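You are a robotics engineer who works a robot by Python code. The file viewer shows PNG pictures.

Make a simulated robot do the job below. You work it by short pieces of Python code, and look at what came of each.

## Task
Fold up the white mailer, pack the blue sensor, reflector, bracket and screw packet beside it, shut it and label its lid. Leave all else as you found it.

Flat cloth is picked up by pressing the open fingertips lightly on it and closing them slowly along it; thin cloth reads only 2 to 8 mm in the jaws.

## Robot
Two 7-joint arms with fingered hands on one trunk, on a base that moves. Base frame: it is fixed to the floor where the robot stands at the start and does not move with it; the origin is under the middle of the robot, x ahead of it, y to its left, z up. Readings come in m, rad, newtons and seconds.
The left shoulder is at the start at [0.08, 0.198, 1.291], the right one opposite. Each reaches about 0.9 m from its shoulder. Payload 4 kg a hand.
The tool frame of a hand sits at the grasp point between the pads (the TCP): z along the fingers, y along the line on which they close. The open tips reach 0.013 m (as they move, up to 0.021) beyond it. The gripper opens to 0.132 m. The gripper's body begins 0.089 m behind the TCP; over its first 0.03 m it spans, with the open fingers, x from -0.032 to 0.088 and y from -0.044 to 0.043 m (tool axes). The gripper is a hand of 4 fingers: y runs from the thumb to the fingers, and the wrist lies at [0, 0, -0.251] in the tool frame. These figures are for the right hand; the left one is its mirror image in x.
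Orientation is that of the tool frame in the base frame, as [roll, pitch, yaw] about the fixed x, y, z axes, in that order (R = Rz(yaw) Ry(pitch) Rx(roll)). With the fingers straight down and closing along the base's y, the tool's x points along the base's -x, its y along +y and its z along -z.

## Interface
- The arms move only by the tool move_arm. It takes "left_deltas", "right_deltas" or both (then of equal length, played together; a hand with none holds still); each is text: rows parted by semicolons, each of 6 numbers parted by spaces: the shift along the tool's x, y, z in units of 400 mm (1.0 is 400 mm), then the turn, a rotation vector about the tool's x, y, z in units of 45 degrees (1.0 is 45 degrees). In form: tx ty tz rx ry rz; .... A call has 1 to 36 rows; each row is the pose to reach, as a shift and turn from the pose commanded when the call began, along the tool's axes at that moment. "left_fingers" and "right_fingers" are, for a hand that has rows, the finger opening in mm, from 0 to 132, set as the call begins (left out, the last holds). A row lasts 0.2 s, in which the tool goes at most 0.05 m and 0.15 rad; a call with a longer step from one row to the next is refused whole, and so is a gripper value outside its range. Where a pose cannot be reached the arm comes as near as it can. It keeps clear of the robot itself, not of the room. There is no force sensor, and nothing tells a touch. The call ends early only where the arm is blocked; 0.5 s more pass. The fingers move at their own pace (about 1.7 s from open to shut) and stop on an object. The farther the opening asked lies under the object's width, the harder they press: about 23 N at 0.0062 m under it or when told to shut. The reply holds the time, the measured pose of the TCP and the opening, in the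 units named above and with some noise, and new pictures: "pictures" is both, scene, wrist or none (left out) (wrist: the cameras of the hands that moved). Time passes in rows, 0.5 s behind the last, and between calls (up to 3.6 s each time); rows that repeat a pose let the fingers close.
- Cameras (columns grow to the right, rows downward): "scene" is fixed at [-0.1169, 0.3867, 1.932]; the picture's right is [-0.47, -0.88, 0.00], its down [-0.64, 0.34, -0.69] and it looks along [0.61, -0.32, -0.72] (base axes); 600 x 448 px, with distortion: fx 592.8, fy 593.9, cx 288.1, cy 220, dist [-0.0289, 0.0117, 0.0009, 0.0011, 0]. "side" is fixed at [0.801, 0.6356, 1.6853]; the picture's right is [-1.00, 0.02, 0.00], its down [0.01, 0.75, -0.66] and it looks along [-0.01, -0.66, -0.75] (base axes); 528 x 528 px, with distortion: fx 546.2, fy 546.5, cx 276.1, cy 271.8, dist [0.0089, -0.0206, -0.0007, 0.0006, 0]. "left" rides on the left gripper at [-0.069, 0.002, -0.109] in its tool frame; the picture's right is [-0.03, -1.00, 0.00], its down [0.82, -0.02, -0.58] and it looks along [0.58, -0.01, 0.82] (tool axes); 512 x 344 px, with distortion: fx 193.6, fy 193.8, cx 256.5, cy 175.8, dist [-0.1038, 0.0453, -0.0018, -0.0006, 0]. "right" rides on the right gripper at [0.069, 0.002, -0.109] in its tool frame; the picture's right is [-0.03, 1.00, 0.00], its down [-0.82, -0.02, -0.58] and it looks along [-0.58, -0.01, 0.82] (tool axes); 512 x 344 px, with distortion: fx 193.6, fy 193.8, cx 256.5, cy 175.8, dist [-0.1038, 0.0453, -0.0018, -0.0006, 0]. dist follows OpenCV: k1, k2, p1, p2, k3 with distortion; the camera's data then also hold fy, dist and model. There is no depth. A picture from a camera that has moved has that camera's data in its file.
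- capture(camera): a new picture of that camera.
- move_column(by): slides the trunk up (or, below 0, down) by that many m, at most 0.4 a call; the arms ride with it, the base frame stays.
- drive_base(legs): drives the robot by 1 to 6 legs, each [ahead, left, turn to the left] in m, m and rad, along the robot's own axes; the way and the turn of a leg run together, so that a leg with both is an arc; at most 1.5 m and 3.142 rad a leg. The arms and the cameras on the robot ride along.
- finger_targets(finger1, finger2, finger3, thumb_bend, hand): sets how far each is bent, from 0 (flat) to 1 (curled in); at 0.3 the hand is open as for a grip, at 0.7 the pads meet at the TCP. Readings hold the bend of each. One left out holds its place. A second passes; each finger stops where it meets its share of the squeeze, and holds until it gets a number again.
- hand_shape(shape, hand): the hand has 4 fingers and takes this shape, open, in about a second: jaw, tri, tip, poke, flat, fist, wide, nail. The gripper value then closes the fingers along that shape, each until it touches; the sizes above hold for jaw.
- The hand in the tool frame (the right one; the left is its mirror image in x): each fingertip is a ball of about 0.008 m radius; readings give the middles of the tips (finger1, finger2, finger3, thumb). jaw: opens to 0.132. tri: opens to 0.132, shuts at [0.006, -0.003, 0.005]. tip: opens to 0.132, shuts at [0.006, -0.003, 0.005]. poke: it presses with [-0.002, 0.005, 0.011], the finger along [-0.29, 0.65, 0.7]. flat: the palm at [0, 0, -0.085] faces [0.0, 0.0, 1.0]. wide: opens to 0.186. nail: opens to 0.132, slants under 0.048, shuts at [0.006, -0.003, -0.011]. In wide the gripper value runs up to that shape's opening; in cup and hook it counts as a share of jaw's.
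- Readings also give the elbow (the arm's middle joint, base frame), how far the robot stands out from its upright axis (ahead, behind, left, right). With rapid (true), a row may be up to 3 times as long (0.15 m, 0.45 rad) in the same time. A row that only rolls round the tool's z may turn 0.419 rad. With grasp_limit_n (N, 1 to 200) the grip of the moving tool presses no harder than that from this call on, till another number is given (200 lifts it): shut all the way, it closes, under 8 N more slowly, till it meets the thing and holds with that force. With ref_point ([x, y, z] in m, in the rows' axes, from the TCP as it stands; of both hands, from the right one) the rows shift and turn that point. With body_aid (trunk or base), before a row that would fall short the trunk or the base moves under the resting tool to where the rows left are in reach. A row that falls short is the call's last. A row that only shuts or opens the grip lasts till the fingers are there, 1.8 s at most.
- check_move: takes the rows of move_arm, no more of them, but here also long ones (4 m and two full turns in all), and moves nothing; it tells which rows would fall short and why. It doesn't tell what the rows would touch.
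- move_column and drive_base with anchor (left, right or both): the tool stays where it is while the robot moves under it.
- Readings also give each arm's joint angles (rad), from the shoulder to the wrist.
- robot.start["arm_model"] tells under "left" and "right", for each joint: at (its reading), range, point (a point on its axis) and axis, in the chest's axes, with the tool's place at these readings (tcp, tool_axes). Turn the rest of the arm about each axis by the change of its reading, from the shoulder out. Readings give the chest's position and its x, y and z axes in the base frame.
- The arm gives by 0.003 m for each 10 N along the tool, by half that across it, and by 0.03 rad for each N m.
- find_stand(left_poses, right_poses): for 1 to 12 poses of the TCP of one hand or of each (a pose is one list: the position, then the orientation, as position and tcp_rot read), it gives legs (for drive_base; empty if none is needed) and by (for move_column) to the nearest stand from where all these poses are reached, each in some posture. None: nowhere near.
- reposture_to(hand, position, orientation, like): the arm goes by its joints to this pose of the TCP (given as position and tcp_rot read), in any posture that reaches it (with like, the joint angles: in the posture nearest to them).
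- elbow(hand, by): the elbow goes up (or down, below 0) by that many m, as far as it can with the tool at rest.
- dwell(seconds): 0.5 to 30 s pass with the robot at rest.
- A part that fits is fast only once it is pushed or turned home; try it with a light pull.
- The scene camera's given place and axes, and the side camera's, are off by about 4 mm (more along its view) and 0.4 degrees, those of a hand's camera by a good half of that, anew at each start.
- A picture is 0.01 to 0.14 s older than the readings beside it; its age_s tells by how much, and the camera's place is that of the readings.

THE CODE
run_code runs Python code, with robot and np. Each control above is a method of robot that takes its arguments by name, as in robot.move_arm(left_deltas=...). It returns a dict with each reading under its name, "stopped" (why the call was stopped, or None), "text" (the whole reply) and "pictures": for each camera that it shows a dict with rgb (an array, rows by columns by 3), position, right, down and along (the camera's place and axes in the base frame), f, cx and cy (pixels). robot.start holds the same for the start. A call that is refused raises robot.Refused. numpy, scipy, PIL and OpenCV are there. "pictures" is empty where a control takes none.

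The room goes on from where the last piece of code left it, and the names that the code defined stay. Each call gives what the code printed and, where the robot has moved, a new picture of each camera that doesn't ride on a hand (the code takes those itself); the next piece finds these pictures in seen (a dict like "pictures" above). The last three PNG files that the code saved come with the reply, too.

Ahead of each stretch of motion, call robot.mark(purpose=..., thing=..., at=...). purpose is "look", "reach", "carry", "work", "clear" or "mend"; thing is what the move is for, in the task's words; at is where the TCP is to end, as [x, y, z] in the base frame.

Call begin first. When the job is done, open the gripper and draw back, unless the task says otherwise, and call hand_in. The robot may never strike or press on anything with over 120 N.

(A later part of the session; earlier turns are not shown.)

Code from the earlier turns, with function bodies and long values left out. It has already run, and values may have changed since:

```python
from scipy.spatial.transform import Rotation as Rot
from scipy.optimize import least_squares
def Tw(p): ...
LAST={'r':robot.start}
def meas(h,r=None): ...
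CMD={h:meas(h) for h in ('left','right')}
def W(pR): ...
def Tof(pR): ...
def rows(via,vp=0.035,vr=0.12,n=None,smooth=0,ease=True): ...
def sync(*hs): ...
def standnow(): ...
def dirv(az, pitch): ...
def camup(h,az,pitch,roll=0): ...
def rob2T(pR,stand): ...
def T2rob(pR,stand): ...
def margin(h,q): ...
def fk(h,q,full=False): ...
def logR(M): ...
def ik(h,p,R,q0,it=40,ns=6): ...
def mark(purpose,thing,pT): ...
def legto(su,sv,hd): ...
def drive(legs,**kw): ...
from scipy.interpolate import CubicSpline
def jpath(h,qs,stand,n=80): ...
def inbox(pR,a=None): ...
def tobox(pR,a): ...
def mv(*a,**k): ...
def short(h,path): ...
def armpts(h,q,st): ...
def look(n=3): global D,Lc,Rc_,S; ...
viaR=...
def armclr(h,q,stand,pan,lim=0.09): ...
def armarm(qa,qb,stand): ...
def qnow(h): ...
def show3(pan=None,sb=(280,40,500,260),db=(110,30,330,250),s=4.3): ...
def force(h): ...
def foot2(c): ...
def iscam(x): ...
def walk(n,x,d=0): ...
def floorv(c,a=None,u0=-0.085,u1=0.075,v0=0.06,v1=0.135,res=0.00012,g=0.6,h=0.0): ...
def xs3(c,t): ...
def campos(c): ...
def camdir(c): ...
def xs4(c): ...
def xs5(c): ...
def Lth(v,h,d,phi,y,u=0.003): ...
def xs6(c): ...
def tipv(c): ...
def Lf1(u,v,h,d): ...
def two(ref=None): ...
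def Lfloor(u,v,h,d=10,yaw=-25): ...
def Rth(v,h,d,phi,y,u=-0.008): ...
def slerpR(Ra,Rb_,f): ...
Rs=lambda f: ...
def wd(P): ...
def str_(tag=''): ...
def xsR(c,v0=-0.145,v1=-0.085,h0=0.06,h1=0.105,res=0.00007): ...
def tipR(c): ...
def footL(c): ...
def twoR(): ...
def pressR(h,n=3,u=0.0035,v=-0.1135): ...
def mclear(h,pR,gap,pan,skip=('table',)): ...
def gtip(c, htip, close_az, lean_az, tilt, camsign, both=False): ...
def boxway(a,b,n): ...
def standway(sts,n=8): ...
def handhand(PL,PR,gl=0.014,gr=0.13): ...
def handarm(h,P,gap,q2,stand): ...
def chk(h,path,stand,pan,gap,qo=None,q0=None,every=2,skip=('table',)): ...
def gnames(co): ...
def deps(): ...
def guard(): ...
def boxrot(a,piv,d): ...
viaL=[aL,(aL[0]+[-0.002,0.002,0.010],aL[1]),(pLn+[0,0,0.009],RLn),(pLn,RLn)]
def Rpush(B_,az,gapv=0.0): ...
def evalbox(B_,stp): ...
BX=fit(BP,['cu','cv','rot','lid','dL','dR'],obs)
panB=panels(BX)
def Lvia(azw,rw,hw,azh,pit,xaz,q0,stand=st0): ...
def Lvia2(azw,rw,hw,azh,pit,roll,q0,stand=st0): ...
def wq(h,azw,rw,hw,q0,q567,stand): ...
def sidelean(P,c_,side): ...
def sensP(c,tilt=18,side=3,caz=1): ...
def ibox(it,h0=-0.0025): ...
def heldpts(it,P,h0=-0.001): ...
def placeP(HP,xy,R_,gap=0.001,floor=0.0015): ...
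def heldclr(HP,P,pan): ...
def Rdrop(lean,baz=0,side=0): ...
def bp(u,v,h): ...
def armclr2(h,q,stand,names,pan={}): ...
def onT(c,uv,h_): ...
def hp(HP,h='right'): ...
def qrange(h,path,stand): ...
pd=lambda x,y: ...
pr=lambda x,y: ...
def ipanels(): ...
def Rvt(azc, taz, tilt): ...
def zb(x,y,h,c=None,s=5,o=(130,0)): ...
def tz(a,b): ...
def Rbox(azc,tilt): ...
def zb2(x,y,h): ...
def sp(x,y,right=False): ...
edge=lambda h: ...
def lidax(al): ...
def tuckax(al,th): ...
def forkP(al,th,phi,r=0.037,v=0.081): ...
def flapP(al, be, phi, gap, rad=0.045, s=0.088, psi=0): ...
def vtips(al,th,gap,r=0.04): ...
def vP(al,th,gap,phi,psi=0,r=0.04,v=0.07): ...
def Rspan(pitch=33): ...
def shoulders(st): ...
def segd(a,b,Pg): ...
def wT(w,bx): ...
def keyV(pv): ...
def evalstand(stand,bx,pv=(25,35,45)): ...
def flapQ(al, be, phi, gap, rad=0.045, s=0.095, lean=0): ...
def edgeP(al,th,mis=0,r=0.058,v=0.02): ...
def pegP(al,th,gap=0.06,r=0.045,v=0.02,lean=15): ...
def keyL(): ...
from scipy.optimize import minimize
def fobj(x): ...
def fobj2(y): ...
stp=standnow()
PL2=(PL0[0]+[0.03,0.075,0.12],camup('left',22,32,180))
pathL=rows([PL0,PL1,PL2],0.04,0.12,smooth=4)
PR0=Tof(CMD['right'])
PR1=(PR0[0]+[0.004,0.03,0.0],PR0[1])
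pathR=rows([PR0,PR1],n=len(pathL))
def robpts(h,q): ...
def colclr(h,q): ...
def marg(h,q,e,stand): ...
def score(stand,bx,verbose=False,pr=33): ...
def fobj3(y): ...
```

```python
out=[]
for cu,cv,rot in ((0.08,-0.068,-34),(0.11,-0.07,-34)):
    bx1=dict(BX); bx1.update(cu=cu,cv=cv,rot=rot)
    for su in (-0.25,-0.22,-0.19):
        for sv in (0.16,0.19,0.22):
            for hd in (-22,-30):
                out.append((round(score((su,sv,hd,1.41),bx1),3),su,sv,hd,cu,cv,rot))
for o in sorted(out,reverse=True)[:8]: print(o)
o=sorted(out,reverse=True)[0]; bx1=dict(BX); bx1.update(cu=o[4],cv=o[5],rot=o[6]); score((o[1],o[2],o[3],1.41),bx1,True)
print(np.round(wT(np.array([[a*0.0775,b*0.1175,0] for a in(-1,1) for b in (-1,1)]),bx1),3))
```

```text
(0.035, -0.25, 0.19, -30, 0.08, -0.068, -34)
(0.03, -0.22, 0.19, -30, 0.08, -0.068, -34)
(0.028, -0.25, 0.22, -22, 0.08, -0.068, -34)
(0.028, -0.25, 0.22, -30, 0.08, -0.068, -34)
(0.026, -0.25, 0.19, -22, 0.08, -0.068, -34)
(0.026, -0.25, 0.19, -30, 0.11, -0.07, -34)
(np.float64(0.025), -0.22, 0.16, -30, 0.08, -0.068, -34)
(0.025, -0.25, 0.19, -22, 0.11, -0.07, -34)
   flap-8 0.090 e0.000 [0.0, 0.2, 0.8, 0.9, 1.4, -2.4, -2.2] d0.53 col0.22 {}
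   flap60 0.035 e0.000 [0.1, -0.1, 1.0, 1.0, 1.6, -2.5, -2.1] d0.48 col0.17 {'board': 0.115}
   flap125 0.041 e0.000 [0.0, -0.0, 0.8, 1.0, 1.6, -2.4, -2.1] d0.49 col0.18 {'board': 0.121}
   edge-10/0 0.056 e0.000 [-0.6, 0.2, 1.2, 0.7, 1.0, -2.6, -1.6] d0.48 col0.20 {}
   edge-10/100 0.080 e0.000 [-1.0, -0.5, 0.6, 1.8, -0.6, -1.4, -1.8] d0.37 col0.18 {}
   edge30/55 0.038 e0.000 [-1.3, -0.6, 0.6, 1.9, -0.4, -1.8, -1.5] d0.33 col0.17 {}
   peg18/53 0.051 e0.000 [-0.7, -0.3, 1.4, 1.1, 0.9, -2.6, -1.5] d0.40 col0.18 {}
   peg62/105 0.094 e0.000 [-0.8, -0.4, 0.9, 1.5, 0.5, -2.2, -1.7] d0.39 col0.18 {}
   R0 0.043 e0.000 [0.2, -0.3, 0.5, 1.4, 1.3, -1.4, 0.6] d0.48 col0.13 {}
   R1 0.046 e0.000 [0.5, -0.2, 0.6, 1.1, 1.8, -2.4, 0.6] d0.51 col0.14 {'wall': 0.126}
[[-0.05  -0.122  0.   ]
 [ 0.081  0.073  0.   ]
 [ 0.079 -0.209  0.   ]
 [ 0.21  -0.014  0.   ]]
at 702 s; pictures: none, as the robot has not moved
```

```python
stp=standnow(); stC=(-0.25,0.19,-28.0,1.41)
bx1=dict(BX); bx1.update(cu=0.08,cv=-0.068,rot=-34)
PL0=Tof(CMD['left']); PL1=(PL0[0]+[0.0,0.03,0.03],PL0[1]); PL2=(np.array([0.235,0.78,0.30]),camup('left',16,30,180))
pathL=rows([PL0,PL1,PL2],0.042,0.12,smooth=5)
q=qnow('left')
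for P in pathL:
    q,e=ik('left',*T2rob(P,stp),q); print(np.round(P[0],3),marg('left',q,e,stp)[1],mclear('left',P,0.014,{}))
qL=q; print(short('left',pathL))
PRa=Tof(CMD['right']); PRa=(PRa[0]+[0,0,1.41-stp[3]],PRa[1]); qR=qnow('right')
for st in standway([stp[:3]+(1.41,),stC],5):
    PLw=rob2T(fk('left',qL),st); qR,e=ik('right',*T2rob(PRa,st),qR)
    print(np.round(st,2),'L',np.round(PLw[0],2),mclear('left',PLw,0.014,panB),armclr('left',qL,st,panB,0.12),'R',marg('right',qR,e,st)[1],armclr('right',qR,st,panB,0.12))
```

```text
[0.142 0.752 0.141] e0.000 [1.5, -0.5, 1.0, 1.5, 1.5, -2.0, -2.0] d0.38 col0.15 {} (0.03, 'board/fing')
[0.152 0.769 0.173] e0.000 [1.5, -0.4, 1.0, 1.5, 1.5, -2.1, -1.9] d0.38 col0.15 {} (0.046, 'board/fing')
[0.173 0.772 0.206] e0.000 [1.4, -0.4, 1.0, 1.5, 1.5, -2.0, -1.8] d0.37 col0.15 {} (0.044, 'board/fing')
[0.195 0.775 0.238] e0.000 [1.4, -0.3, 1.0, 1.6, 1.5, -2.0, -1.7] d0.36 col0.15 {} (0.042, 'board/fing')
[0.216 0.778 0.271] e0.000 [1.3, -0.3, 1.0, 1.6, 1.5, -2.0, -1.6] d0.36 col0.15 {} (0.042, 'board/fing')
[0.229 0.779 0.29 ] e0.000 [1.3, -0.2, 1.0, 1.6, 1.5, -2.0, -1.6] d0.35 col0.16 {} (0.051, 'board/fing')
[0.235 0.78  0.3  ] e0.000 [1.3, -0.2, 0.9, 1.6, 1.5, -2.0, -1.6] d0.35 col0.16 {} (0.058, 'board/fing')
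every row is in reach
[-0.14  0.19 -0.04  1.41] L [0.24 0.78 0.36] (0.108, 'board/fing') {} R e0.000 [0.3, -0.7, 1.5, 1.3, 1.2, -2.7, -1.1] d0.33 col0.09 {} {}
[-0.17  0.19 -7.03  1.41] L [0.28 0.73 0.36] (0.088, 'board/cam') {} R e0.000 [0.1, -0.5, 1.4, 1.1, 1.1, -2.6, -1.0] d0.38 col0.12 {} {}
[ -0.2    0.19 -14.02   1.41] L [0.31 0.67 0.36] (0.075, 'board/cam') {} R e0.000 [-0.1, -0.2, 1.3, 1.0, 1.1, -2.6, -1.1] d0.43 col0.15 {} {}
[ -0.22   0.19 -21.01   1.41] L [0.34 0.61 0.36] (0.074, 'board/cam') {} R e0.000 [-0.2, 0.0, 1.1, 0.9, 1.0, -2.5, -1.1] d0.48 col0.18 {} {}
[ -0.25   0.19 -28.     1.41] L [0.36 0.54 0.36] (0.076, 'board/cam') {} R e0.000 [-0.4, 0.3, 0.9, 0.7, 0.9, -2.4, -1.2] d0.53 col0.21 {} {}
at 702 s; pictures: scene, side
```

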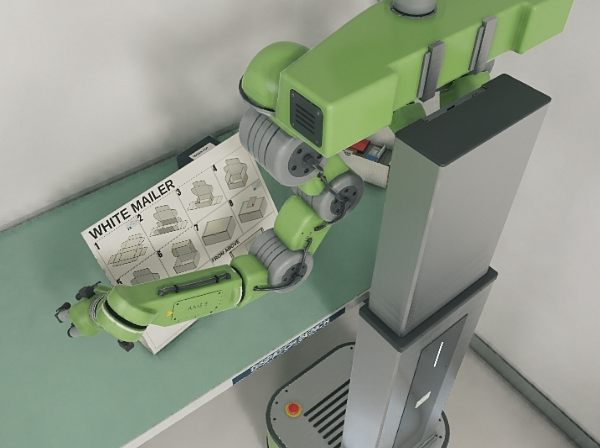

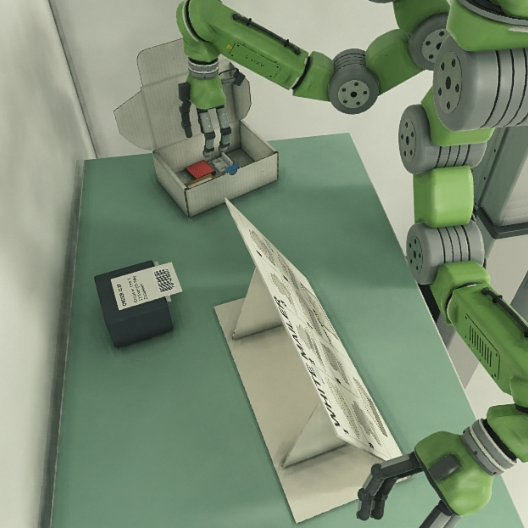

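```python
mark('clear','instruction board',PL2[0])
r=mv(L=pathL)
mark('reach','white mailer',Tof(CMD['right'])[0]+[0,0,0.06])
r=robot.move_column(by=round(1.41-standnow()[3],3)); LAST['r']=r; sync('left','right'); print(r['stopped'],standnow())
leg=legto(*stC[:3]); print(leg)
r=drive([leg],anchor='right')
look(3); show3(panB)
```

```text
TEXT ["left joints allow a turn about the tool's z of: [1.571, -4.887]"]
rows 7 clock 704.4
left T [0.2339 0.7802 0.2984] err mm [-1.1  0.2 -1.6] deg [ 0.1 -0.  -0.3] open 0.0132 q [1.311, -0.353, 1.19, 1.445, 1.449, -1.899, -1.672]
None (np.float64(-0.1433702523003288), np.float64(0.1884861473671935), np.float64(-0.043989595287919854), np.float64(1.4085))
[-0.10531806255658886, -0.028785862365452313, -0.4879244272840183]
None 710.4 [ -0.249   0.186 -28.234   1.406] [0.646, 0.275, 0.642, 0.283]
left T [0.3617 0.5303 0.3597] err mm [0. 0. 0.] deg [0. 0. 0.] open 0.0132 q [1.314, -0.372, 1.236, 1.415, 1.45, -1.895, -1.677]
right T [ 0.2601 -0.0797  0.1951] err mm [0. 0. 0.] deg [0. 0. 0.] open 0.0634 q [-0.365, 0.281, 0.944, 0.719, 0.932, -2.367, -1.164]
at 710 s; pictures: scene, side, a.png, b.png
```

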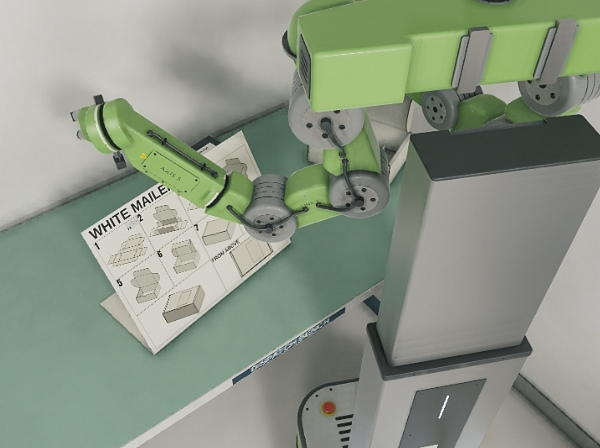

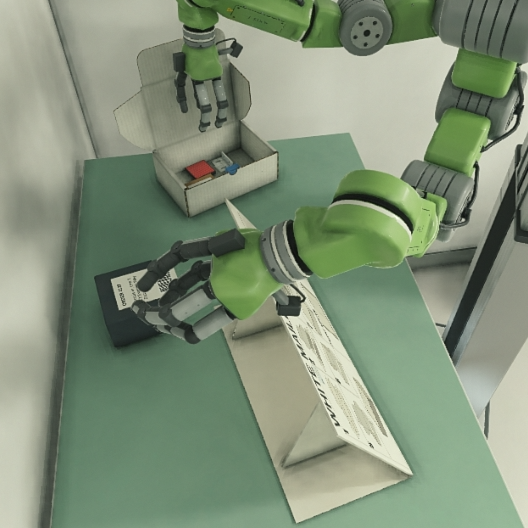

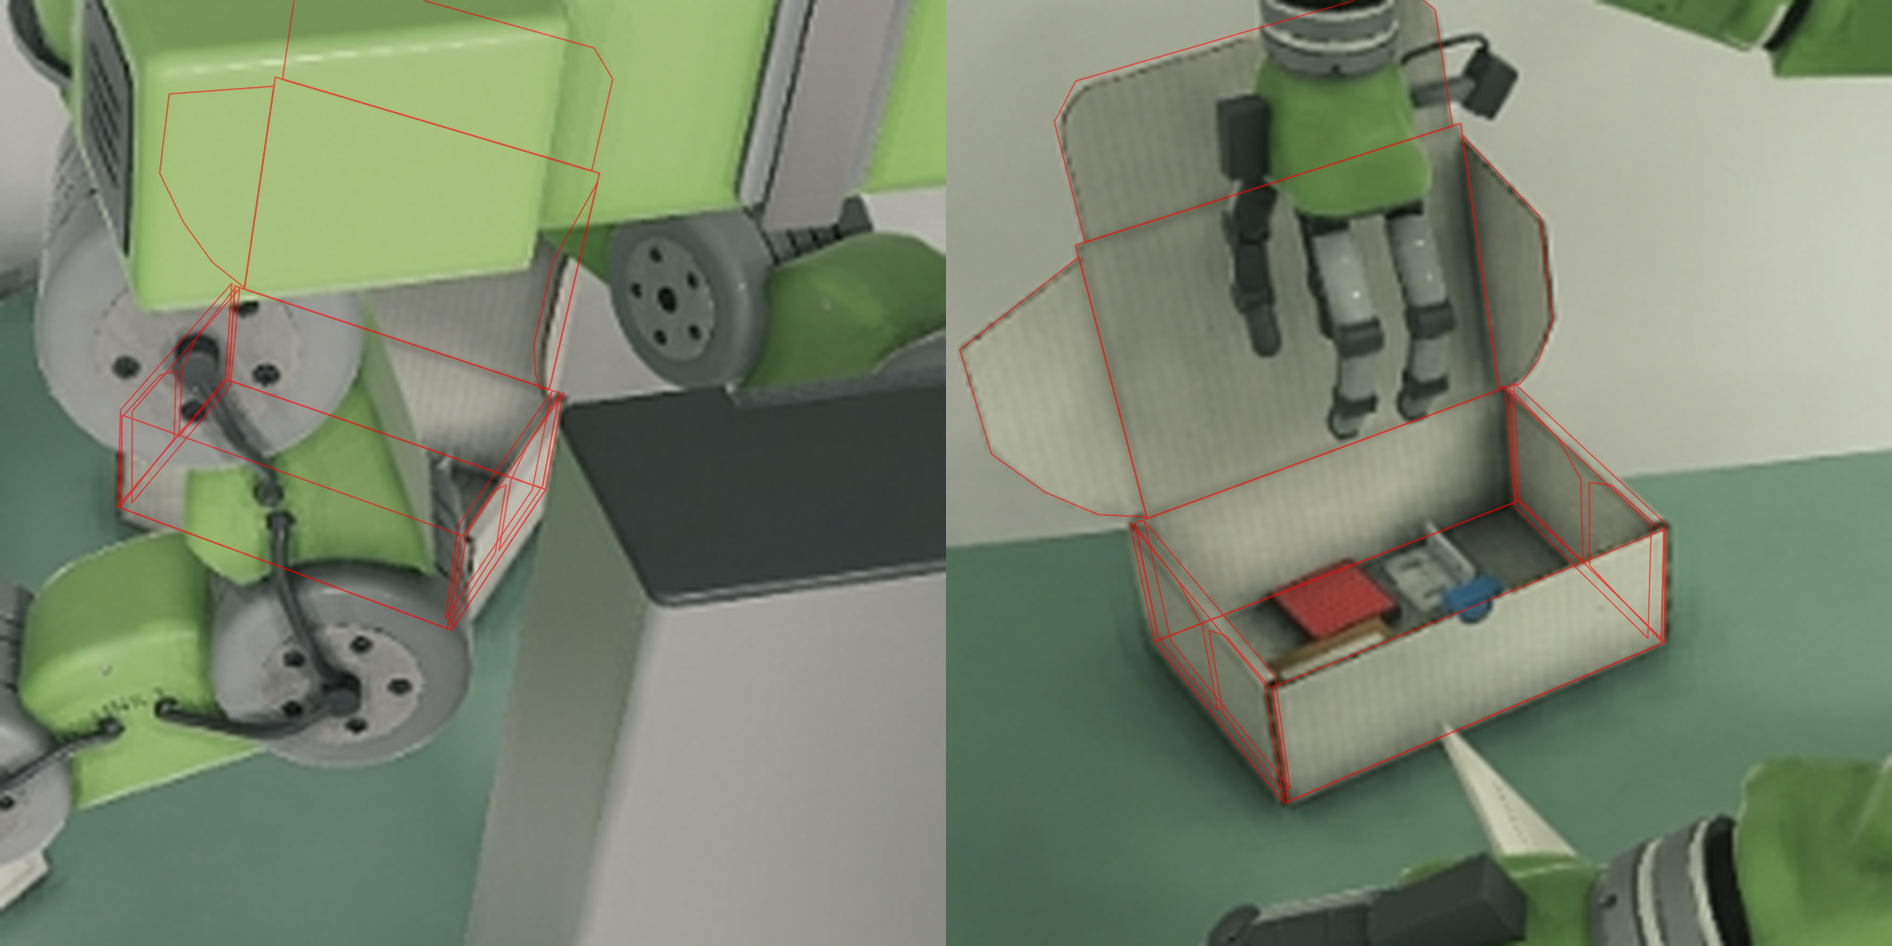

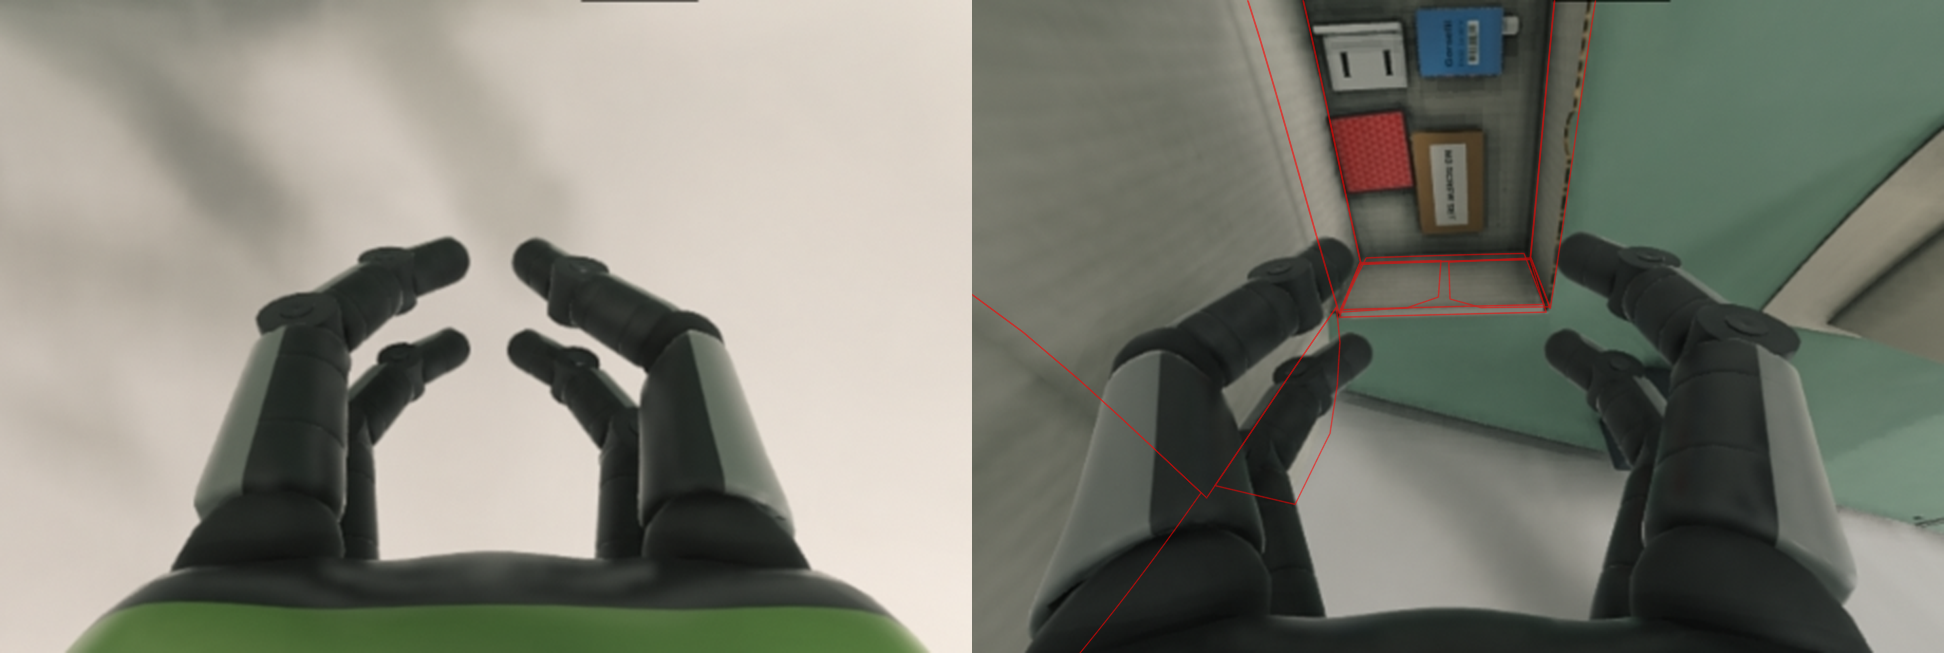

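```python
stp=standnow()
G0=inbox(Rspan(),BX); Gpre=(G0[0]-G0[1][:,2]*0.055+dirv(BX['rot']+90,0)*-0.012,G0[1])
qR0=qnow('right'); qR1,e=ik('right',*T2rob(Gpre,stp),np.array([0.2,-0.3,0.5,1.4,1.3,-1.4,0.6]),it=80,ns=20); print(marg('right',qR1,e,stp))
Pw=flapQ(-10,-8,62,0.06,rad=0.04,lean=8); Pw=inbox((Pw[0]+[-0.02,0.07,0.11],Pw[1]),bx1); print(Pw[0])
qL0=qnow('left'); qL1,e=ik('left',*T2rob(Pw,stp),np.array([0.1,0.2,0.8,0.9,1.4,-2.4,-2.2]),it=80,ns=20); print(marg('left',qL1,e,stp))
def fixends(path,P0,P1):
    n=len(path); d0=(P0[0]-path[0][0],Rot.from_matrix(P0[1]@path[0][1].T).as_rotvec()); d1=(P1[0]-path[-1][0],Rot.from_matrix(P1[1]@path[-1][1].T).as_rotvec())
    return [(p+d0[0]*(1-t)+d1[0]*t,Rot.from_rotvec(d0[1]*(1-t)+d1[1]*t).as_matrix()@R_) for (p,R_),t in zip(path,np.linspace(0,1,n))]
def bump(path,d): return [(p+np.array(d)*np.sin(np.pi*t),R_) for (p,R_),t in zip(path,np.linspace(0,1,len(path)))]
jr=bump(fixends(jpath('right',[qR0,qR1],stp,40),Tof(CMD['right']),Gpre),-0.05*dirv(BX['rot'],0)+[0,0,0.02])
jl=fixends(jpath('left',[qL0,qL1],stp,40),Tof(CMD['left']),Pw)
n=max(len(rows(jr,0.042,0.135)),len(rows(jl,0.042,0.135)))
pathR=rows(jr,0.042,0.135,n=n); pathL=rows(jl,0.042,0.135,n=n); print(n)
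def chk2(h,path,gap,pan,every=2,q0=None,stand=None):
    stand=stand or stp; q=qnow(h) if q0 is None else q0; qs=[]
    for i,P in enumerate(path):
        q,e=ik(h,*T2rob(P,stand),q); qs.append(q)
        if i%every==0 or i==len(path)-1:
            pn=pan[i] if isinstance(pan,list) else pan
            print(i,np.round(P[0],3),marg(h,q,e,stand)[1],mclear(h,P,gap,pn),armclr(h,q,stand,pn,0.09))
    return qs
qsR=chk2('right',pathR,0.132,panB); qsL=chk2('left',pathL,0.06,panB)
print(min(armarm(a,b,stp) for a,b in zip(qsL,qsR)))
```

```text
(0.01870096189775626, 'e0.000 [0.4, -0.5, 0.5, 1.6, 1.5, -1.6, 0.7] d0.43 col0.11 {}')
[0.3158 0.0558 0.2741]
(np.float64(0.03545980958186617), 'e0.000 [0.1, 0.2, 1.4, 0.3, 1.7, -2.7, -2.0] d0.51 col0.22 {}')
26
0 [ 0.256 -0.08   0.19 ] e0.000 [-0.4, 0.3, 0.9, 0.7, 0.9, -2.4, -1.1] d0.52 col0.21 {} (0.029, 'lid/tip') {}
2 [ 0.24 -0.08  0.17] e0.000 [-0.3, 0.2, 1.0, 0.8, 1.0, -2.3, -0.9] d0.51 col0.20 {} (0.03, 'lid/tip') {}
4 [ 0.223 -0.08   0.154] e0.000 [-0.3, 0.1, 1.0, 0.9, 1.0, -2.3, -0.7] d0.50 col0.19 {} (0.037, 'lid/tip') {}
6 [ 0.207 -0.08   0.139] e0.000 [-0.2, -0.0, 1.0, 1.0, 1.1, -2.2, -0.6] d0.48 col0.18 {} (0.021, 'dR/fing') {}
8 [ 0.19  -0.082  0.126] e0.000 [-0.2, -0.1, 0.9, 1.1, 1.1, -2.1, -0.4] d0.47 col0.17 {} (0.008, 'iR/tip') {}
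10 [ 0.175 -0.085  0.115] e0.000 [-0.1, -0.2, 0.9, 1.2, 1.2, -2.1, -0.2] d0.45 col0.16 {} (-0.007, 'oR/tip') {}
12 [ 0.16  -0.091  0.106] e0.000 [-0.0, -0.3, 0.9, 1.3, 1.2, -2.0, -0.1] d0.44 col0.15 {} (-0.002, 'oR/tip') {}
14 [ 0.147 -0.099  0.098] e0.000 [0.0, -0.4, 0.8, 1.3, 1.2, -1.9, 0.1] d0.44 col0.14 {} (0.003, 'dR/palm') {}
16 [ 0.134 -0.109  0.092] e0.000 [0.1, -0.4, 0.8, 1.4, 1.3, -1.9, 0.2] d0.43 col0.13 {} (-0.009, 'dR/fing') {}
18 [ 0.123 -0.121  0.087] e0.000 [0.2, -0.4, 0.7, 1.4, 1.3, -1.8, 0.3] d0.43 col0.12 {} (-0.01, 'dR/fing') {}
20 [ 0.112 -0.135  0.084] e0.000 [0.3, -0.5, 0.7, 1.5, 1.4, -1.7, 0.4] d0.43 col0.12 {} (-0.008, 'dR/fing') {}
22 [ 0.103 -0.15   0.083] e0.000 [0.3, -0.5, 0.6, 1.5, 1.4, -1.7, 0.6] d0.43 col0.11 {} (-0.007, 'dR/tip') {}
24 [ 0.095 -0.162  0.083] e0.000 [0.4, -0.5, 0.6, 1.5, 1.4, -1.6, 0.7] d0.43 col0.11 {} (0.015, 'oR/tip') {}
25 [ 0.093 -0.165  0.083] e0.000 [0.4, -0.5, 0.6, 1.5, 1.5, -1.6, 0.7] d0.43 col0.11 {} (0.018, 'oR/tip') {}
0 [0.368 0.521 0.356] e0.000 [1.3, -0.3, 1.2, 1.5, 1.5, -1.9, -1.6] d0.36 col0.15 {} (0.075, 'board/cam') {}
2 [0.388 0.48  0.341] e0.000 [1.2, -0.2, 1.0, 1.5, 1.5, -2.1, -1.6] d0.37 col0.16 {} (0.079, 'board/cam') {}
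4 [0.404 0.438 0.328] e0.000 [1.1, -0.1, 1.0, 1.4, 1.6, -2.2, -1.6] d0.39 col0.17 {} (0.088, 'board/cam') {}
6 [0.414 0.395 0.317] e0.000 [1.0, -0.0, 0.9, 1.4, 1.6, -2.2, -1.6] d0.41 col0.18 {'board': 0.128} (0.099, 'board/cam') {}
8 [0.419 0.352 0.307] e0.000 [0.9, 0.0, 0.9, 1.3, 1.6, -2.3, -1.6] d0.42 col0.19 {'board': 0.117} (0.11, 'board/cam') {}
10 [0.42  0.309 0.299] e0.000 [0.8, 0.1, 0.9, 1.3, 1.7, -2.4, -1.6] d0.44 col0.19 {'board': 0.111} (0.11, 'board/fing') {}
12 [0.415 0.267 0.292] e0.000 [0.7, 0.1, 0.9, 1.2, 1.7, -2.5, -1.7] d0.45 col0.20 {'board': 0.111} (0.101, 'board/fing') {}
14 [0.407 0.226 0.286] e0.000 [0.6, 0.1, 1.0, 1.0, 1.7, -2.5, -1.7] d0.46 col0.20 {'board': 0.115} (0.095, 'board/fing') {}
16 [0.395 0.187 0.281] e0.000 [0.5, 0.1, 1.1, 0.9, 1.7, -2.6, -1.7] d0.47 col0.20 {'board': 0.124} (0.096, 'board/fing') {}
18 [0.379 0.15  0.278] e0.000 [0.4, 0.1, 1.2, 0.7, 1.7, -2.6, -1.8] d0.48 col0.20 {} (0.103, 'board/fing') {}
20 [0.36  0.115 0.276] e0.000 [0.3, 0.2, 1.3, 0.6, 1.7, -2.6, -1.9] d0.49 col0.21 {} (0.116, 'board/fing') {}
22 [0.338 0.084 0.274] e0.000 [0.2, 0.2, 1.3, 0.4, 1.7, -2.7, -2.0] d0.50 col0.21 {} (0.133, 'board/fing') {}
24 [0.32  0.06  0.274] e0.000 [0.2, 0.2, 1.4, 0.3, 1.7, -2.7, -2.0] d0.51 col0.22 {} (0.149, 'board/fing') {}
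25 [0.316 0.056 0.274] e0.000 [0.1, 0.2, 1.4, 0.3, 1.7, -2.7, -2.0] d0.51 col0.22 {} (0.152, 'board/fing') {}
0.33
at 710 s; pictures: none, as the robot has not moved
```

```python
def bump2(path,d,pk=0.5):
    g=np.log(0.5)/np.log(pk); return [(p+np.array(d)*np.sin(np.pi*t**g),R_) for (p,R_),t in zip(path,np.linspace(0,1,len(path)))]
Gpre=(G0[0]-G0[1][:,2]*0.05+dirv(BX['rot']+90,0)*-0.012+[0,0,-0.008],G0[1])
qR1,e=ik('right',*T2rob(Gpre,stp),qR1,it=80,ns=20)
jr=bump2(fixends(jpath('right',[qR0,qR1],stp,50),Tof(CMD['right']),Gpre),-0.05*dirv(BX['rot'],0)+[-0.005,0,0.045],0.62)
Pw=flapQ(-10,-8,55,0.06,rad=0.04,lean=15); Pw=inbox((Pw[0]+[-0.02,0.07,0.08],Pw[1]),bx1); print(Pw[0])
qL1,e=ik('left',*T2rob(Pw,stp),np.array([0.1,0.2,0.8,0.9,1.4,-2.4,-2.2]),it=80,ns=20); print(marg('left',qL1,e,stp))
jl=bump(fixends(jpath('left',[qL0,qL1],stp,40),Tof(CMD['left']),Pw),[0,0,0.02])
n=max(len(rows(jr,0.044,0.142)),len(rows(jl,0.044,0.142)))
pathR=rows(jr,0.044,0.142,n=n); pathL=rows(jl,0.044,0.142,n=n); print(n)
qsR=chk2('right',pathR,0.064,panB); qsL=chk2('left',pathL,0.06,panB,every=4)
print(short('right',pathR),short('left',pathL))
```

```text
[0.316  0.055  0.2466]
(np.float64(0.053065603074139656), 'e0.000 [0.2, 0.1, 1.2, 0.6, 1.7, -2.6, -2.2] d0.50 col0.20 {}')
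24
0 [ 0.257 -0.082  0.188] e0.000 [-0.4, 0.3, 0.9, 0.7, 0.9, -2.3, -1.1] d0.53 col0.21 {} (0.055, 'lid/fing') {}
2 [ 0.242 -0.089  0.166] e0.000 [-0.3, 0.2, 0.9, 0.8, 1.0, -2.3, -0.9] d0.52 col0.20 {} (0.047, 'lid/fing') {}
4 [ 0.225 -0.091  0.151] e0.000 [-0.2, 0.1, 0.9, 0.9, 1.1, -2.2, -0.7] d0.50 col0.19 {} (0.043, 'dR/fing') {}
6 [ 0.206 -0.092  0.139] e0.000 [-0.2, -0.0, 1.0, 1.0, 1.1, -2.2, -0.5] d0.48 col0.18 {} (0.025, 'dR/fing') {}
8 [ 0.187 -0.091  0.132] e0.000 [-0.1, -0.2, 1.0, 1.1, 1.2, -2.1, -0.3] d0.46 col0.16 {} (0.006, 'dR/palm') {}
10 [ 0.168 -0.09   0.126] e0.000 [-0.1, -0.3, 0.9, 1.2, 1.2, -2.1, -0.1] d0.44 col0.15 {} (0.006, 'dR/palm') {}
12 [ 0.15  -0.092  0.121] e0.000 [-0.0, -0.4, 0.9, 1.3, 1.3, -2.0, 0.0] d0.43 col0.14 {} (0.004, 'iR/tip') {}
14 [ 0.135 -0.097  0.115] e0.000 [0.1, -0.4, 0.9, 1.4, 1.3, -1.9, 0.2] d0.42 col0.13 {} (-0.003, 'oR/tip') {}
16 [ 0.122 -0.107  0.107] e0.000 [0.1, -0.5, 0.8, 1.5, 1.3, -1.8, 0.3] d0.41 col0.12 {} (-0.001, 'dR/fing') {}
18 [ 0.112 -0.122  0.096] e0.000 [0.2, -0.5, 0.7, 1.5, 1.4, -1.7, 0.4] d0.42 col0.11 {} (0.004, 'iR/tip') {}
20 [ 0.104 -0.142  0.084] e0.000 [0.3, -0.5, 0.6, 1.5, 1.4, -1.7, 0.5] d0.43 col0.11 {} (0.006, 'oR/tip') {}
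22 [ 0.098 -0.16   0.074] e0.000 [0.4, -0.5, 0.6, 1.5, 1.4, -1.6, 0.6] d0.44 col0.11 {} (0.007, 'oR/tip') {}
23 [ 0.097 -0.163  0.072] e0.000 [0.4, -0.5, 0.6, 1.5, 1.4, -1.6, 0.6] d0.44 col0.11 {} (0.009, 'oR/tip') {}
0 [0.367 0.519 0.357] e0.000 [1.3, -0.3, 1.2, 1.5, 1.5, -1.9, -1.6] d0.36 col0.15 {} (0.076, 'board/cam') {}
4 [0.4   0.429 0.337] e0.000 [1.1, -0.1, 1.0, 1.5, 1.6, -2.2, -1.6] d0.39 col0.17 {} (0.091, 'board/cam') {}
8 [0.412 0.335 0.319] e0.000 [0.9, -0.0, 0.9, 1.4, 1.7, -2.3, -1.6] d0.41 col0.18 {'board': 0.121} (0.11, 'board/cam') {}
12 [0.403 0.245 0.299] e0.000 [0.7, 0.1, 0.9, 1.2, 1.8, -2.5, -1.7] d0.44 col0.19 {'board': 0.11} (0.091, 'board/fing') {}
16 [0.378 0.161 0.278] e0.000 [0.5, 0.1, 1.0, 1.0, 1.8, -2.6, -1.8] d0.46 col0.20 {'board': 0.112} (0.089, 'board/fing') {}
20 [0.339 0.087 0.256] e0.000 [0.3, 0.1, 1.1, 0.8, 1.8, -2.6, -2.0] d0.49 col0.20 {'board': 0.122} (0.118, 'board/fing') {}
23 [0.316 0.055 0.247] e0.000 [0.2, 0.1, 1.2, 0.7, 1.7, -2.6, -2.1] d0.50 col0.20 {} (0.139, 'board/fing') {}
every row is in reach every row is in reach
at 710 s; pictures: scene, side
```

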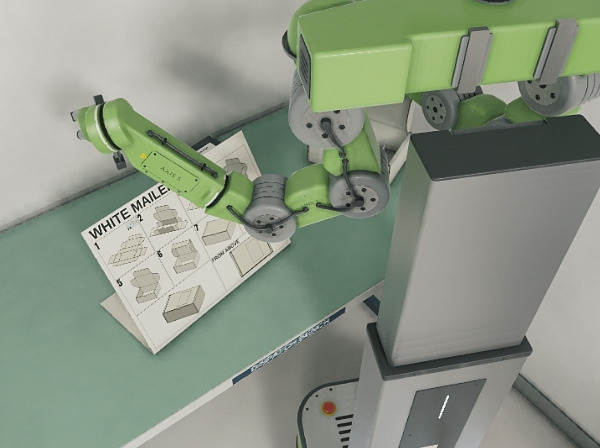

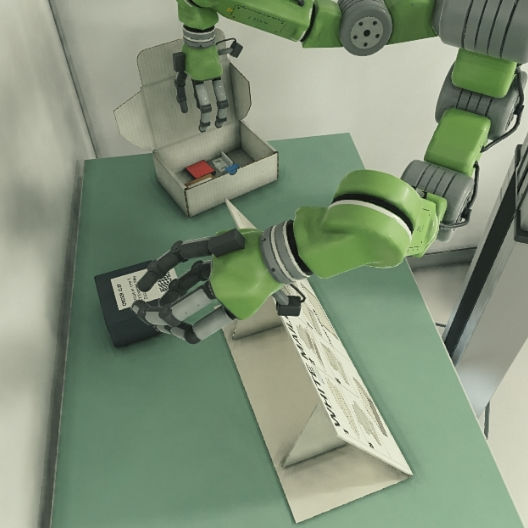

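```python
def withpos(path,wps):
    wps=np.array(wps); s=np.r_[0,np.cumsum(np.linalg.norm(np.diff(wps,axis=0),axis=1))]; cs=CubicSpline(s/s[-1],wps,bc_type='natural')
    return [(cs(t),R_) for (p,R_),t in zip(path,np.linspace(0,1,len(path)))]
Gpre=inbox((np.array([0,-0.156,0.074]),Rspan()[1]),BX)
qR1,e=ik('right',*T2rob(Gpre,stp),qR1,it=80,ns=20)
jr=fixends(jpath('right',[qR0,qR1],stp,50),Tof(CMD['right']),Gpre)
jr=withpos(jr,[jr[0][0],bp(-0.05,-0.03,0.175),bp(-0.066,-0.095,0.15),bp(-0.05,-0.15,0.118),Gpre[0]])
n=max(len(rows(jr,0.044,0.142)),len(rows(jl,0.044,0.142)))
pathR=rows(jr,0.044,0.142,n=n); pathL=rows(jl,0.044,0.142,n=n); print(n)
qsR=chk2('right',pathR,0.064,panB,every=1)
print(short('right',pathR))
```

```text
24
0 [ 0.254 -0.079  0.193] e0.000 [-0.4, 0.3, 1.0, 0.7, 1.0, -2.4, -1.1] d0.52 col0.21 {} (0.06, 'lid/fing') {}
1 [ 0.241 -0.077  0.19 ] e0.000 [-0.3, 0.2, 1.0, 0.8, 1.0, -2.4, -1.0] d0.51 col0.20 {} (0.063, 'lid/fing') {}
2 [ 0.229 -0.076  0.187] e0.000 [-0.3, 0.1, 1.1, 0.8, 1.1, -2.4, -0.8] d0.50 col0.19 {} (0.067, 'lid/fing') {}
3 [ 0.217 -0.075  0.183] e0.000 [-0.3, 0.0, 1.1, 0.9, 1.1, -2.4, -0.7] d0.48 col0.18 {} (0.055, 'dR/fing') {}
4 [ 0.205 -0.074  0.18 ] e0.000 [-0.3, -0.1, 1.1, 0.9, 1.1, -2.4, -0.6] d0.47 col0.18 {} (0.045, 'dR/fing') {}
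5 [ 0.193 -0.073  0.176] e0.000 [-0.2, -0.1, 1.1, 1.0, 1.2, -2.3, -0.5] d0.46 col0.17 {} (0.042, 'dR/fing') {}
6 [ 0.181 -0.073  0.172] e0.000 [-0.2, -0.2, 1.1, 1.0, 1.2, -2.3, -0.4] d0.44 col0.16 {} (0.033, 'dR/fing') {}
7 [ 0.169 -0.073  0.168] e0.000 [-0.2, -0.3, 1.1, 1.1, 1.2, -2.3, -0.3] d0.43 col0.16 {} (0.026, 'dR/fing') {}
8 [ 0.157 -0.074  0.164] e0.000 [-0.1, -0.3, 1.1, 1.2, 1.3, -2.3, -0.2] d0.42 col0.15 {} (0.029, 'dR/fing') {}
9 [ 0.146 -0.076  0.16 ] e0.000 [-0.1, -0.4, 1.1, 1.3, 1.3, -2.2, -0.1] d0.41 col0.14 {} (0.038, 'dR/fing') {}
10 [ 0.135 -0.078  0.155] e0.000 [-0.1, -0.4, 1.1, 1.3, 1.3, -2.2, -0.0] d0.40 col0.14 {} (0.04, 'iR/tip') {}
11 [ 0.123 -0.082  0.15 ] e0.000 [-0.0, -0.5, 1.0, 1.4, 1.3, -2.2, 0.1] d0.39 col0.13 {} (0.034, 'oR/tip') {}
12 [ 0.112 -0.087  0.145] e0.000 [0.0, -0.5, 1.0, 1.5, 1.3, -2.1, 0.1] d0.38 col0.12 {} (0.033, 'oR/tip') {}
13 [ 0.102 -0.092  0.139] e0.000 [0.1, -0.5, 0.9, 1.5, 1.4, -2.1, 0.2] d0.38 col0.12 {} (0.035, 'dR/fing') {}
14 [ 0.092 -0.099  0.134] e0.000 [0.1, -0.6, 0.9, 1.6, 1.4, -2.1, 0.2] d0.38 col0.11 {} (0.029, 'dR/fing') {}
15 [ 0.085 -0.106  0.127] e0.000 [0.2, -0.6, 0.8, 1.6, 1.4, -2.0, 0.3] d0.38 col0.11 {} (0.024, 'dR/fing') {}
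16 [ 0.079 -0.114  0.121] e0.000 [0.3, -0.6, 0.8, 1.6, 1.4, -2.0, 0.4] d0.38 col0.10 {} (0.028, 'dR/fing') {}
17 [ 0.077 -0.122  0.113] e0.000 [0.3, -0.6, 0.8, 1.6, 1.4, -1.9, 0.4] d0.39 col0.10 {} (0.03, 'oR/tip') {}
18 [ 0.077 -0.131  0.106] e0.000 [0.3, -0.6, 0.7, 1.6, 1.4, -1.9, 0.5] d0.40 col0.10 {} (0.027, 'oR/tip') {}
19 [ 0.078 -0.14   0.098] e0.000 [0.4, -0.5, 0.7, 1.6, 1.4, -1.8, 0.5] d0.41 col0.10 {} (0.027, 'oR/tip') {}
20 [ 0.082 -0.149  0.09 ] e0.000 [0.4, -0.5, 0.6, 1.6, 1.4, -1.8, 0.6] d0.42 col0.10 {} (0.024, 'oR/tip') {}
21 [ 0.086 -0.158  0.082] e0.000 [0.4, -0.5, 0.6, 1.5, 1.4, -1.7, 0.6] d0.43 col0.10 {} (0.018, 'oR/tip') {}
22 [ 0.089 -0.163  0.077] e0.000 [0.4, -0.5, 0.6, 1.5, 1.5, -1.6, 0.6] d0.44 col0.11 {} (0.016, 'oR/tip') {}
23 [ 0.091 -0.166  0.074] e0.000 [0.4, -0.5, 0.6, 1.5, 1.5, -1.6, 0.7] d0.44 col0.11 {} (0.016, 'oR/tip') {}
every row is in reach
at 710 s; pictures: scene, side
```

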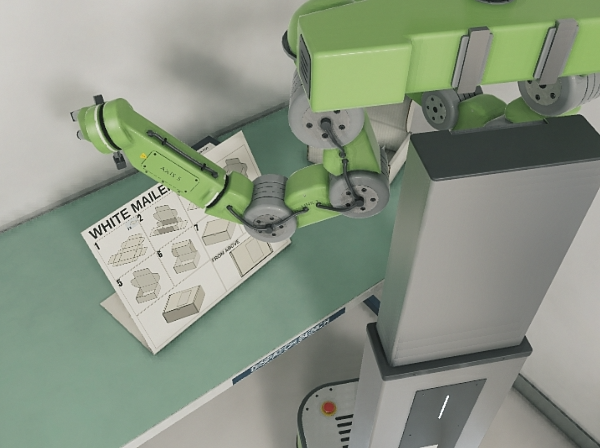

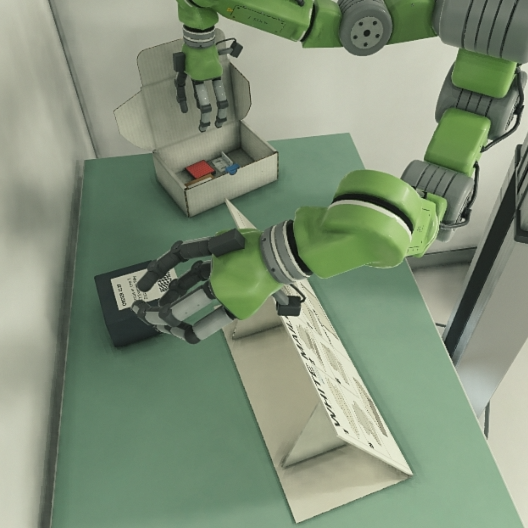

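```python
mark('reach','white mailer',G0[0])
r=mv(L=pathL,R=pathR,lf=60)
r=robot.hand_shape(shape='wide',hand='right'); LAST['r']=r; print(r['stopped'],r['right_opening'],r['right_fingertips'])
look(3); show3(panB)
```

```text
TEXT ["left joints allow a turn about the tool's z of: [1.571, -5.061]", "right joints allow a turn about the tool's z of: [3.142, -3.316]", "stopped in row 16 (right hand): the arm was blocked (arm near the robot's body); the commanded pose is now the measured one"]
STOPPED stopped in row 16 (right hand): the arm was blocked (arm near the robot's body); the commanded pose is now the measured one
left T [0.4016 0.2265 0.2938] err mm [ 85.7 171.5  47.2] deg [-7.1  1.  45.3] open 0.0585 q [0.639, -0.047, 1.213, 0.96, 1.667, -2.386, -1.883]
right T [ 0.1036 -0.0927  0.1419] err mm [12.9 73.1 67.9] deg [-45.1  -6.   57.8] open 0.0638 q [0.08, -0.791, 1.41, 1.15, 1.243, -1.92, -0.014]
Traceback (most recent call last):
  File "code584", line 2, in <module>
    r=mv(L=pathL,R=pathR,lf=60)
  File "code44", line 6, in mv
    if r['stopped']: raise Stop(r['stopped'])
                     ^^^^^^^^^^^^^^^^^^^^^^^^
Stop: stopped in row 16 (right hand): the arm was blocked (arm near the robot's body); the commanded pose is now the measured one
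at 714 s; pictures: scene, side
```

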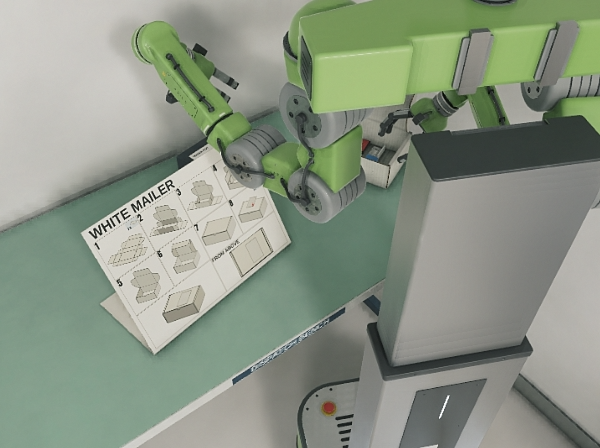

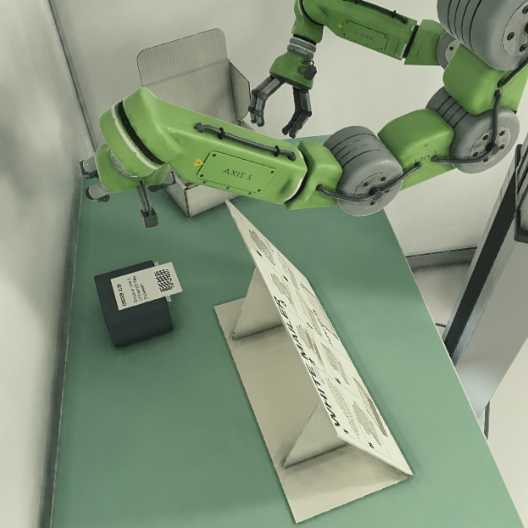

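```python
stp=standnow(); print(stp, colclr('right',qnow('right')), np.round(robpts('right',qnow('right'))[2:6],3).tolist())
def ik3(h,P,q0,q3,stand=None):
    p,R=T2rob(P,stand or stp); idx=[0,1,3,4,5,6]
    def f(x):
        q=np.array(q0,float); q[idx]=x; q[2]=q3; pc,Rc2=fk(h,q)[:2]; return np.r_[pc-p,0.25*logR(R@Rc2.T)]
    s=least_squares(f,np.array(q0)[idx]); q=np.array(q0,float); q[idx]=s.x; q[2]=q3; return q,np.linalg.norm(s.fun)
G1=inbox(Rspan(),bx1)
for nm,P in (('now',Tof(CMD['right'])),('r17',pathR[17]),('pre',Gpre),('G0',G0),('G1',G1)):
    q=ik('right',*T2rob(P,stp),qnow('right'),it=80)[0]
    print(nm,[ (q3,np.round(ik3('right',P,q,q3)[0][[1,3]],2).tolist(),round(colclr('right',ik3('right',P,q,q3)[0]),3)) for q3 in (0.0,0.4,0.8,1.2,1.5)])
```

```text
(np.float64(-0.249773620503725), np.float64(0.18538562564133873), np.float64(-28.23351311572442), np.float64(1.4041)) 0.10130849793497798 [[-0.041, -0.187, -0.118], [0.086, -0.197, -0.234], [0.188, -0.205, -0.249], [0.391, -0.222, -0.208]]
now [(0.0, [0.0, 2.11], 0.183), (0.4, [-0.21, 1.88], 0.153), (0.8, [-0.44, 1.61], 0.127), (1.2, [-0.67, 1.31], 0.108), (1.5, [-0.83, 1.06], 0.1)]
r17 [(0.0, [-0.16, 2.08], 0.158), (0.4, [-0.37, 1.85], 0.126), (0.8, [-0.59, 1.58], 0.098), (1.2, [-0.82, 1.27], 0.078), (1.5, [-0.97, 1.01], 0.068)]
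pre [(0.0, [-0.2, 1.87], 0.15), (0.4, [-0.41, 1.63], 0.118), (0.8, [-0.61, 1.35], 0.091), (1.2, [-0.79, 1.01], 0.07), (1.5, [-0.9, 0.69], 0.06)]
G0 [(0.0, [-0.13, 1.74], 0.163), (0.4, [-0.33, 1.49], 0.134), (0.8, [-0.52, 1.19], 0.111), (1.2, [-0.68, 0.82], 0.095), (1.5, [-0.75, 0.46], 0.089)]
G1 [(0.0, [0.02, 1.58], 0.186), (0.4, [-0.17, 1.33], 0.154), (0.8, [-0.35, 1.01], 0.126), (1.2, [-0.47, 0.59], 0.107), (1.5, [-0.48, 0.14], 0.105)]
at 714 s; pictures: none, as the robot has not moved
```

```python
P=Tof(CMD['right']); q=qnow('right')
for q3 in (1.41,0.8,0.4,0.1):
    qq=ik3('right',P,q,q3)[0]; A=robpts('right',qq); print(q3,np.round(qq,2),np.round(A[3],3),np.round(A[4],3),armclr('right',qq,stp,panB,0.13))
print(LAST['r']['right_elbow'],Tw(armpts('right',q,stp)[3]),Tw(armpts('right',q,stp)[4]))
```

```text
1.41 [ 0.08 -0.78  1.41  1.14  1.24 -1.92 -0.02] [ 0.089 -0.197 -0.233] [ 0.191 -0.205 -0.25 ] {}
0.8 [ 0.08 -0.44  0.8   1.61  1.39 -2.17  0.25] [ 0.1   -0.198 -0.296] [ 0.204 -0.206 -0.291] {}
0.4 [ 0.08 -0.21  0.4   1.88  1.48 -2.29  0.38] [ 0.109 -0.199 -0.322] [ 0.212 -0.207 -0.307] {}
0.1 [ 0.08 -0.05  0.1   2.06  1.53 -2.35  0.44] [ 0.114 -0.199 -0.333] [ 0.216 -0.207 -0.315] {}
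[0.4105, -0.403, 1.1715] [ 0.411  -0.3989  1.1706] [ 0.5062 -0.4376  1.1547]
at 714 s; pictures: none, as the robot has not moved
```

```python
mark('mend','white mailer',Tof(CMD['right'])[0])
r=robot.elbow(hand='right',by=-0.09); LAST['r']=r; print(r['stopped'],r['clock'],qnow('right'))
assert qnow('right')[2]<0.8
PR0=Tof(CMD['right']); PL0=Tof(CMD['left'])
iR=int(np.argmin([np.linalg.norm(P[0]-PR0[0]) for P in pathR])); iL=int(np.argmin([np.linalg.norm(P[0]-PL0[0]) for P in pathL])); print(iR,iL)
viaR=[PR0]+pathR[iR+1:]; viaL=[PL0]+pathL[iL+1:]
n=max(len(rows(viaR,0.044,0.14)),len(rows(viaL,0.044,0.14)))
pR2=rows(viaR,n=n,vp=0.044,vr=0.14); pL2=rows(viaL,n=n,vp=0.044,vr=0.14)
qsR=chk2('right',pR2,0.064,panB,every=3)
mark('reach','white mailer',G0[0])
r=mv(L=pL2,R=pR2)
r=robot.hand_shape(shape='wide',hand='right'); LAST['r']=r; print(r['stopped'],r['right_opening'],r['right_fingertips'])
look(3); show3(panB)
```

```text
None 715.6 [ 0.08  -0.777  1.388  1.18   1.253 -1.944  0.009]
Traceback (most recent call last):
  File "code587", line 3, in <module>
    assert qnow('right')[2]<0.8
           ^^^^^^^^^^^^^^^^^^^^
AssertionError
at 716 s; pictures: scene, side
```

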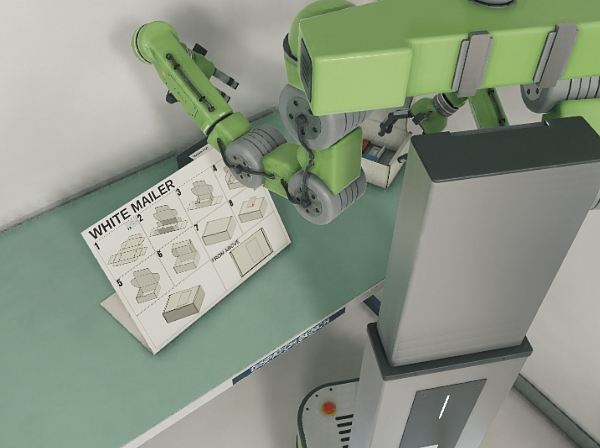

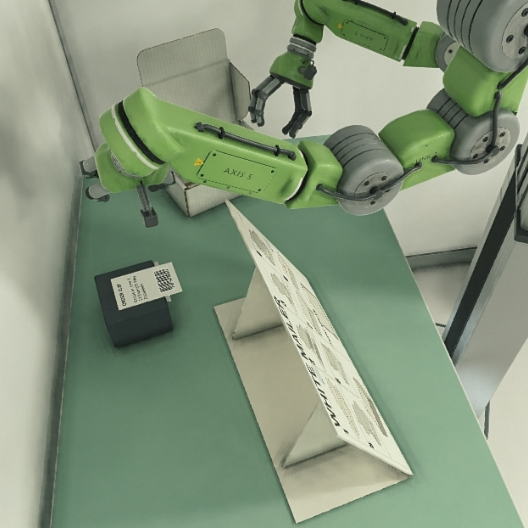

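```python
print([l for l in r['text'].split('\n') if l.split(':')[0] not in robot.start])
PR0=Tof(CMD['right']); q0=qnow('right')
for Pt_ in (pathR[17],pathR[19],Gpre):
    qq=ik3('right',Pt_,ik('right',*T2rob(Pt_,stp),q0,it=80)[0],0.25)[0]; print(np.round(qq,2))
    jp=jpath('right',[q0,qq],stp,9)
    print([(np.round(tobox(P,BX)[0],3).tolist(),mclear('right',P,0.064,panB)) for P in jp])
```

```text
[]
[ 0.29 -0.29  0.25  1.94  1.48 -2.04  0.54]
[([-0.063, -0.119, 0.147], (0.036, 'dR/fing')), ([-0.059, -0.122, 0.137], (0.029, 'dR/fing')), ([-0.056, -0.126, 0.129], (0.023, 'dR/fing')), ([-0.054, -0.13, 0.123], (0.018, 'dR/fing')), ([-0.051, -0.135, 0.118], (0.017, 'dR/fing')), ([-0.049, -0.139, 0.114], (0.019, 'dR/fing')), ([-0.048, -0.144, 0.112], (0.024, 'dR/fing')), ([-0.047, -0.148, 0.112], (0.027, 'oR/tip')), ([-0.046, -0.153, 0.113], (0.03, 'oR/tip'))]
[ 0.36 -0.32  0.25  1.87  1.47 -1.89  0.61]
[([-0.063, -0.119, 0.147], (0.036, 'dR/fing')), ([-0.058, -0.123, 0.135], (0.026, 'dR/fing')), ([-0.053, -0.127, 0.124], (0.017, 'dR/fing')), ([-0.048, -0.132, 0.116], (0.013, 'dR/fing')), ([-0.044, -0.137, 0.109], (0.018, 'dR/fing')), ([-0.04, -0.142, 0.103], (0.016, 'oR/tip')), ([-0.036, -0.147, 0.1], (0.015, 'oR/tip')), ([-0.032, -0.152, 0.098], (0.019, 'oR/tip')), ([-0.029, -0.158, 0.098], (0.027, 'oR/tip'))]
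[ 0.42 -0.33  0.25  1.73  1.46 -1.65  0.72]
[([-0.063, -0.119, 0.147], (0.036, 'dR/fing')), ([-0.056, -0.121, 0.132], (0.022, 'dR/fing')), ([-0.048, -0.124, 0.118], (0.009, 'dR/fing')), ([-0.041, -0.128, 0.106], (0.011, 'dR/fing')), ([-0.033, -0.132, 0.096], (0.006, 'oR/tip')), ([-0.025, -0.137, 0.088], (0.002, 'oR/tip')), ([-0.017, -0.143, 0.081], (0.011, 'oR/tip')), ([-0.009, -0.149, 0.077], (0.009, 'oR/tip')), ([0.0, -0.156, 0.074], (0.016, 'oR/tip'))]
at 716 s; pictures: none, as the robot has not moved
```

```python
Pt_=(bp(-0.052,-0.168,0.122),pathR[18][1])
qq=ik3('right',Pt_,ik('right',*T2rob(Pt_,stp),q0,it=80)[0],0.25)[0]; print(np.round(qq,2))
jp=jpath('right',[q0,qq],stp,9)
print([(np.round(tobox(P,BX)[0],3).tolist(),mclear('right',P,0.064,panB)) for P in jp])
pw,Rw=W(Pt_); print(pw,Rot.from_matrix(Rw).as_euler('xyz'))
print(LAST['r']['right_tcp_rot'],Rot.from_matrix(meas('right')[1]).as_euler('xyz'))
```

```text
[ 0.35 -0.35  0.25  2.    1.52 -2.04  0.63]
[([-0.063, -0.119, 0.147], (0.036, 'dR/fing')), ([-0.059, -0.124, 0.138], (0.029, 'dR/fing')), ([-0.056, -0.13, 0.131], (0.023, 'dR/fing')), ([-0.054, -0.136, 0.125], (0.02, 'dR/fing')), ([-0.053, -0.142, 0.121], (0.023, 'dR/fing')), ([-0.052, -0.149, 0.119], (0.03, 'dR/fing')), ([-0.051, -0.155, 0.118], (0.035, 'oR/tip')), ([-0.052, -0.162, 0.119], (0.039, 'oR/tip')), ([-0.052, -0.168, 0.122], (0.045, 'dR/dist'))]
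[ 0.7504 -0.4295  0.9745] [ 2.715  -0.7612  1.318 ]
[2.59, -0.353, 1.992] [ 2.59  -0.353  1.992]
at 716 s; pictures: none, as the robot has not moved
```

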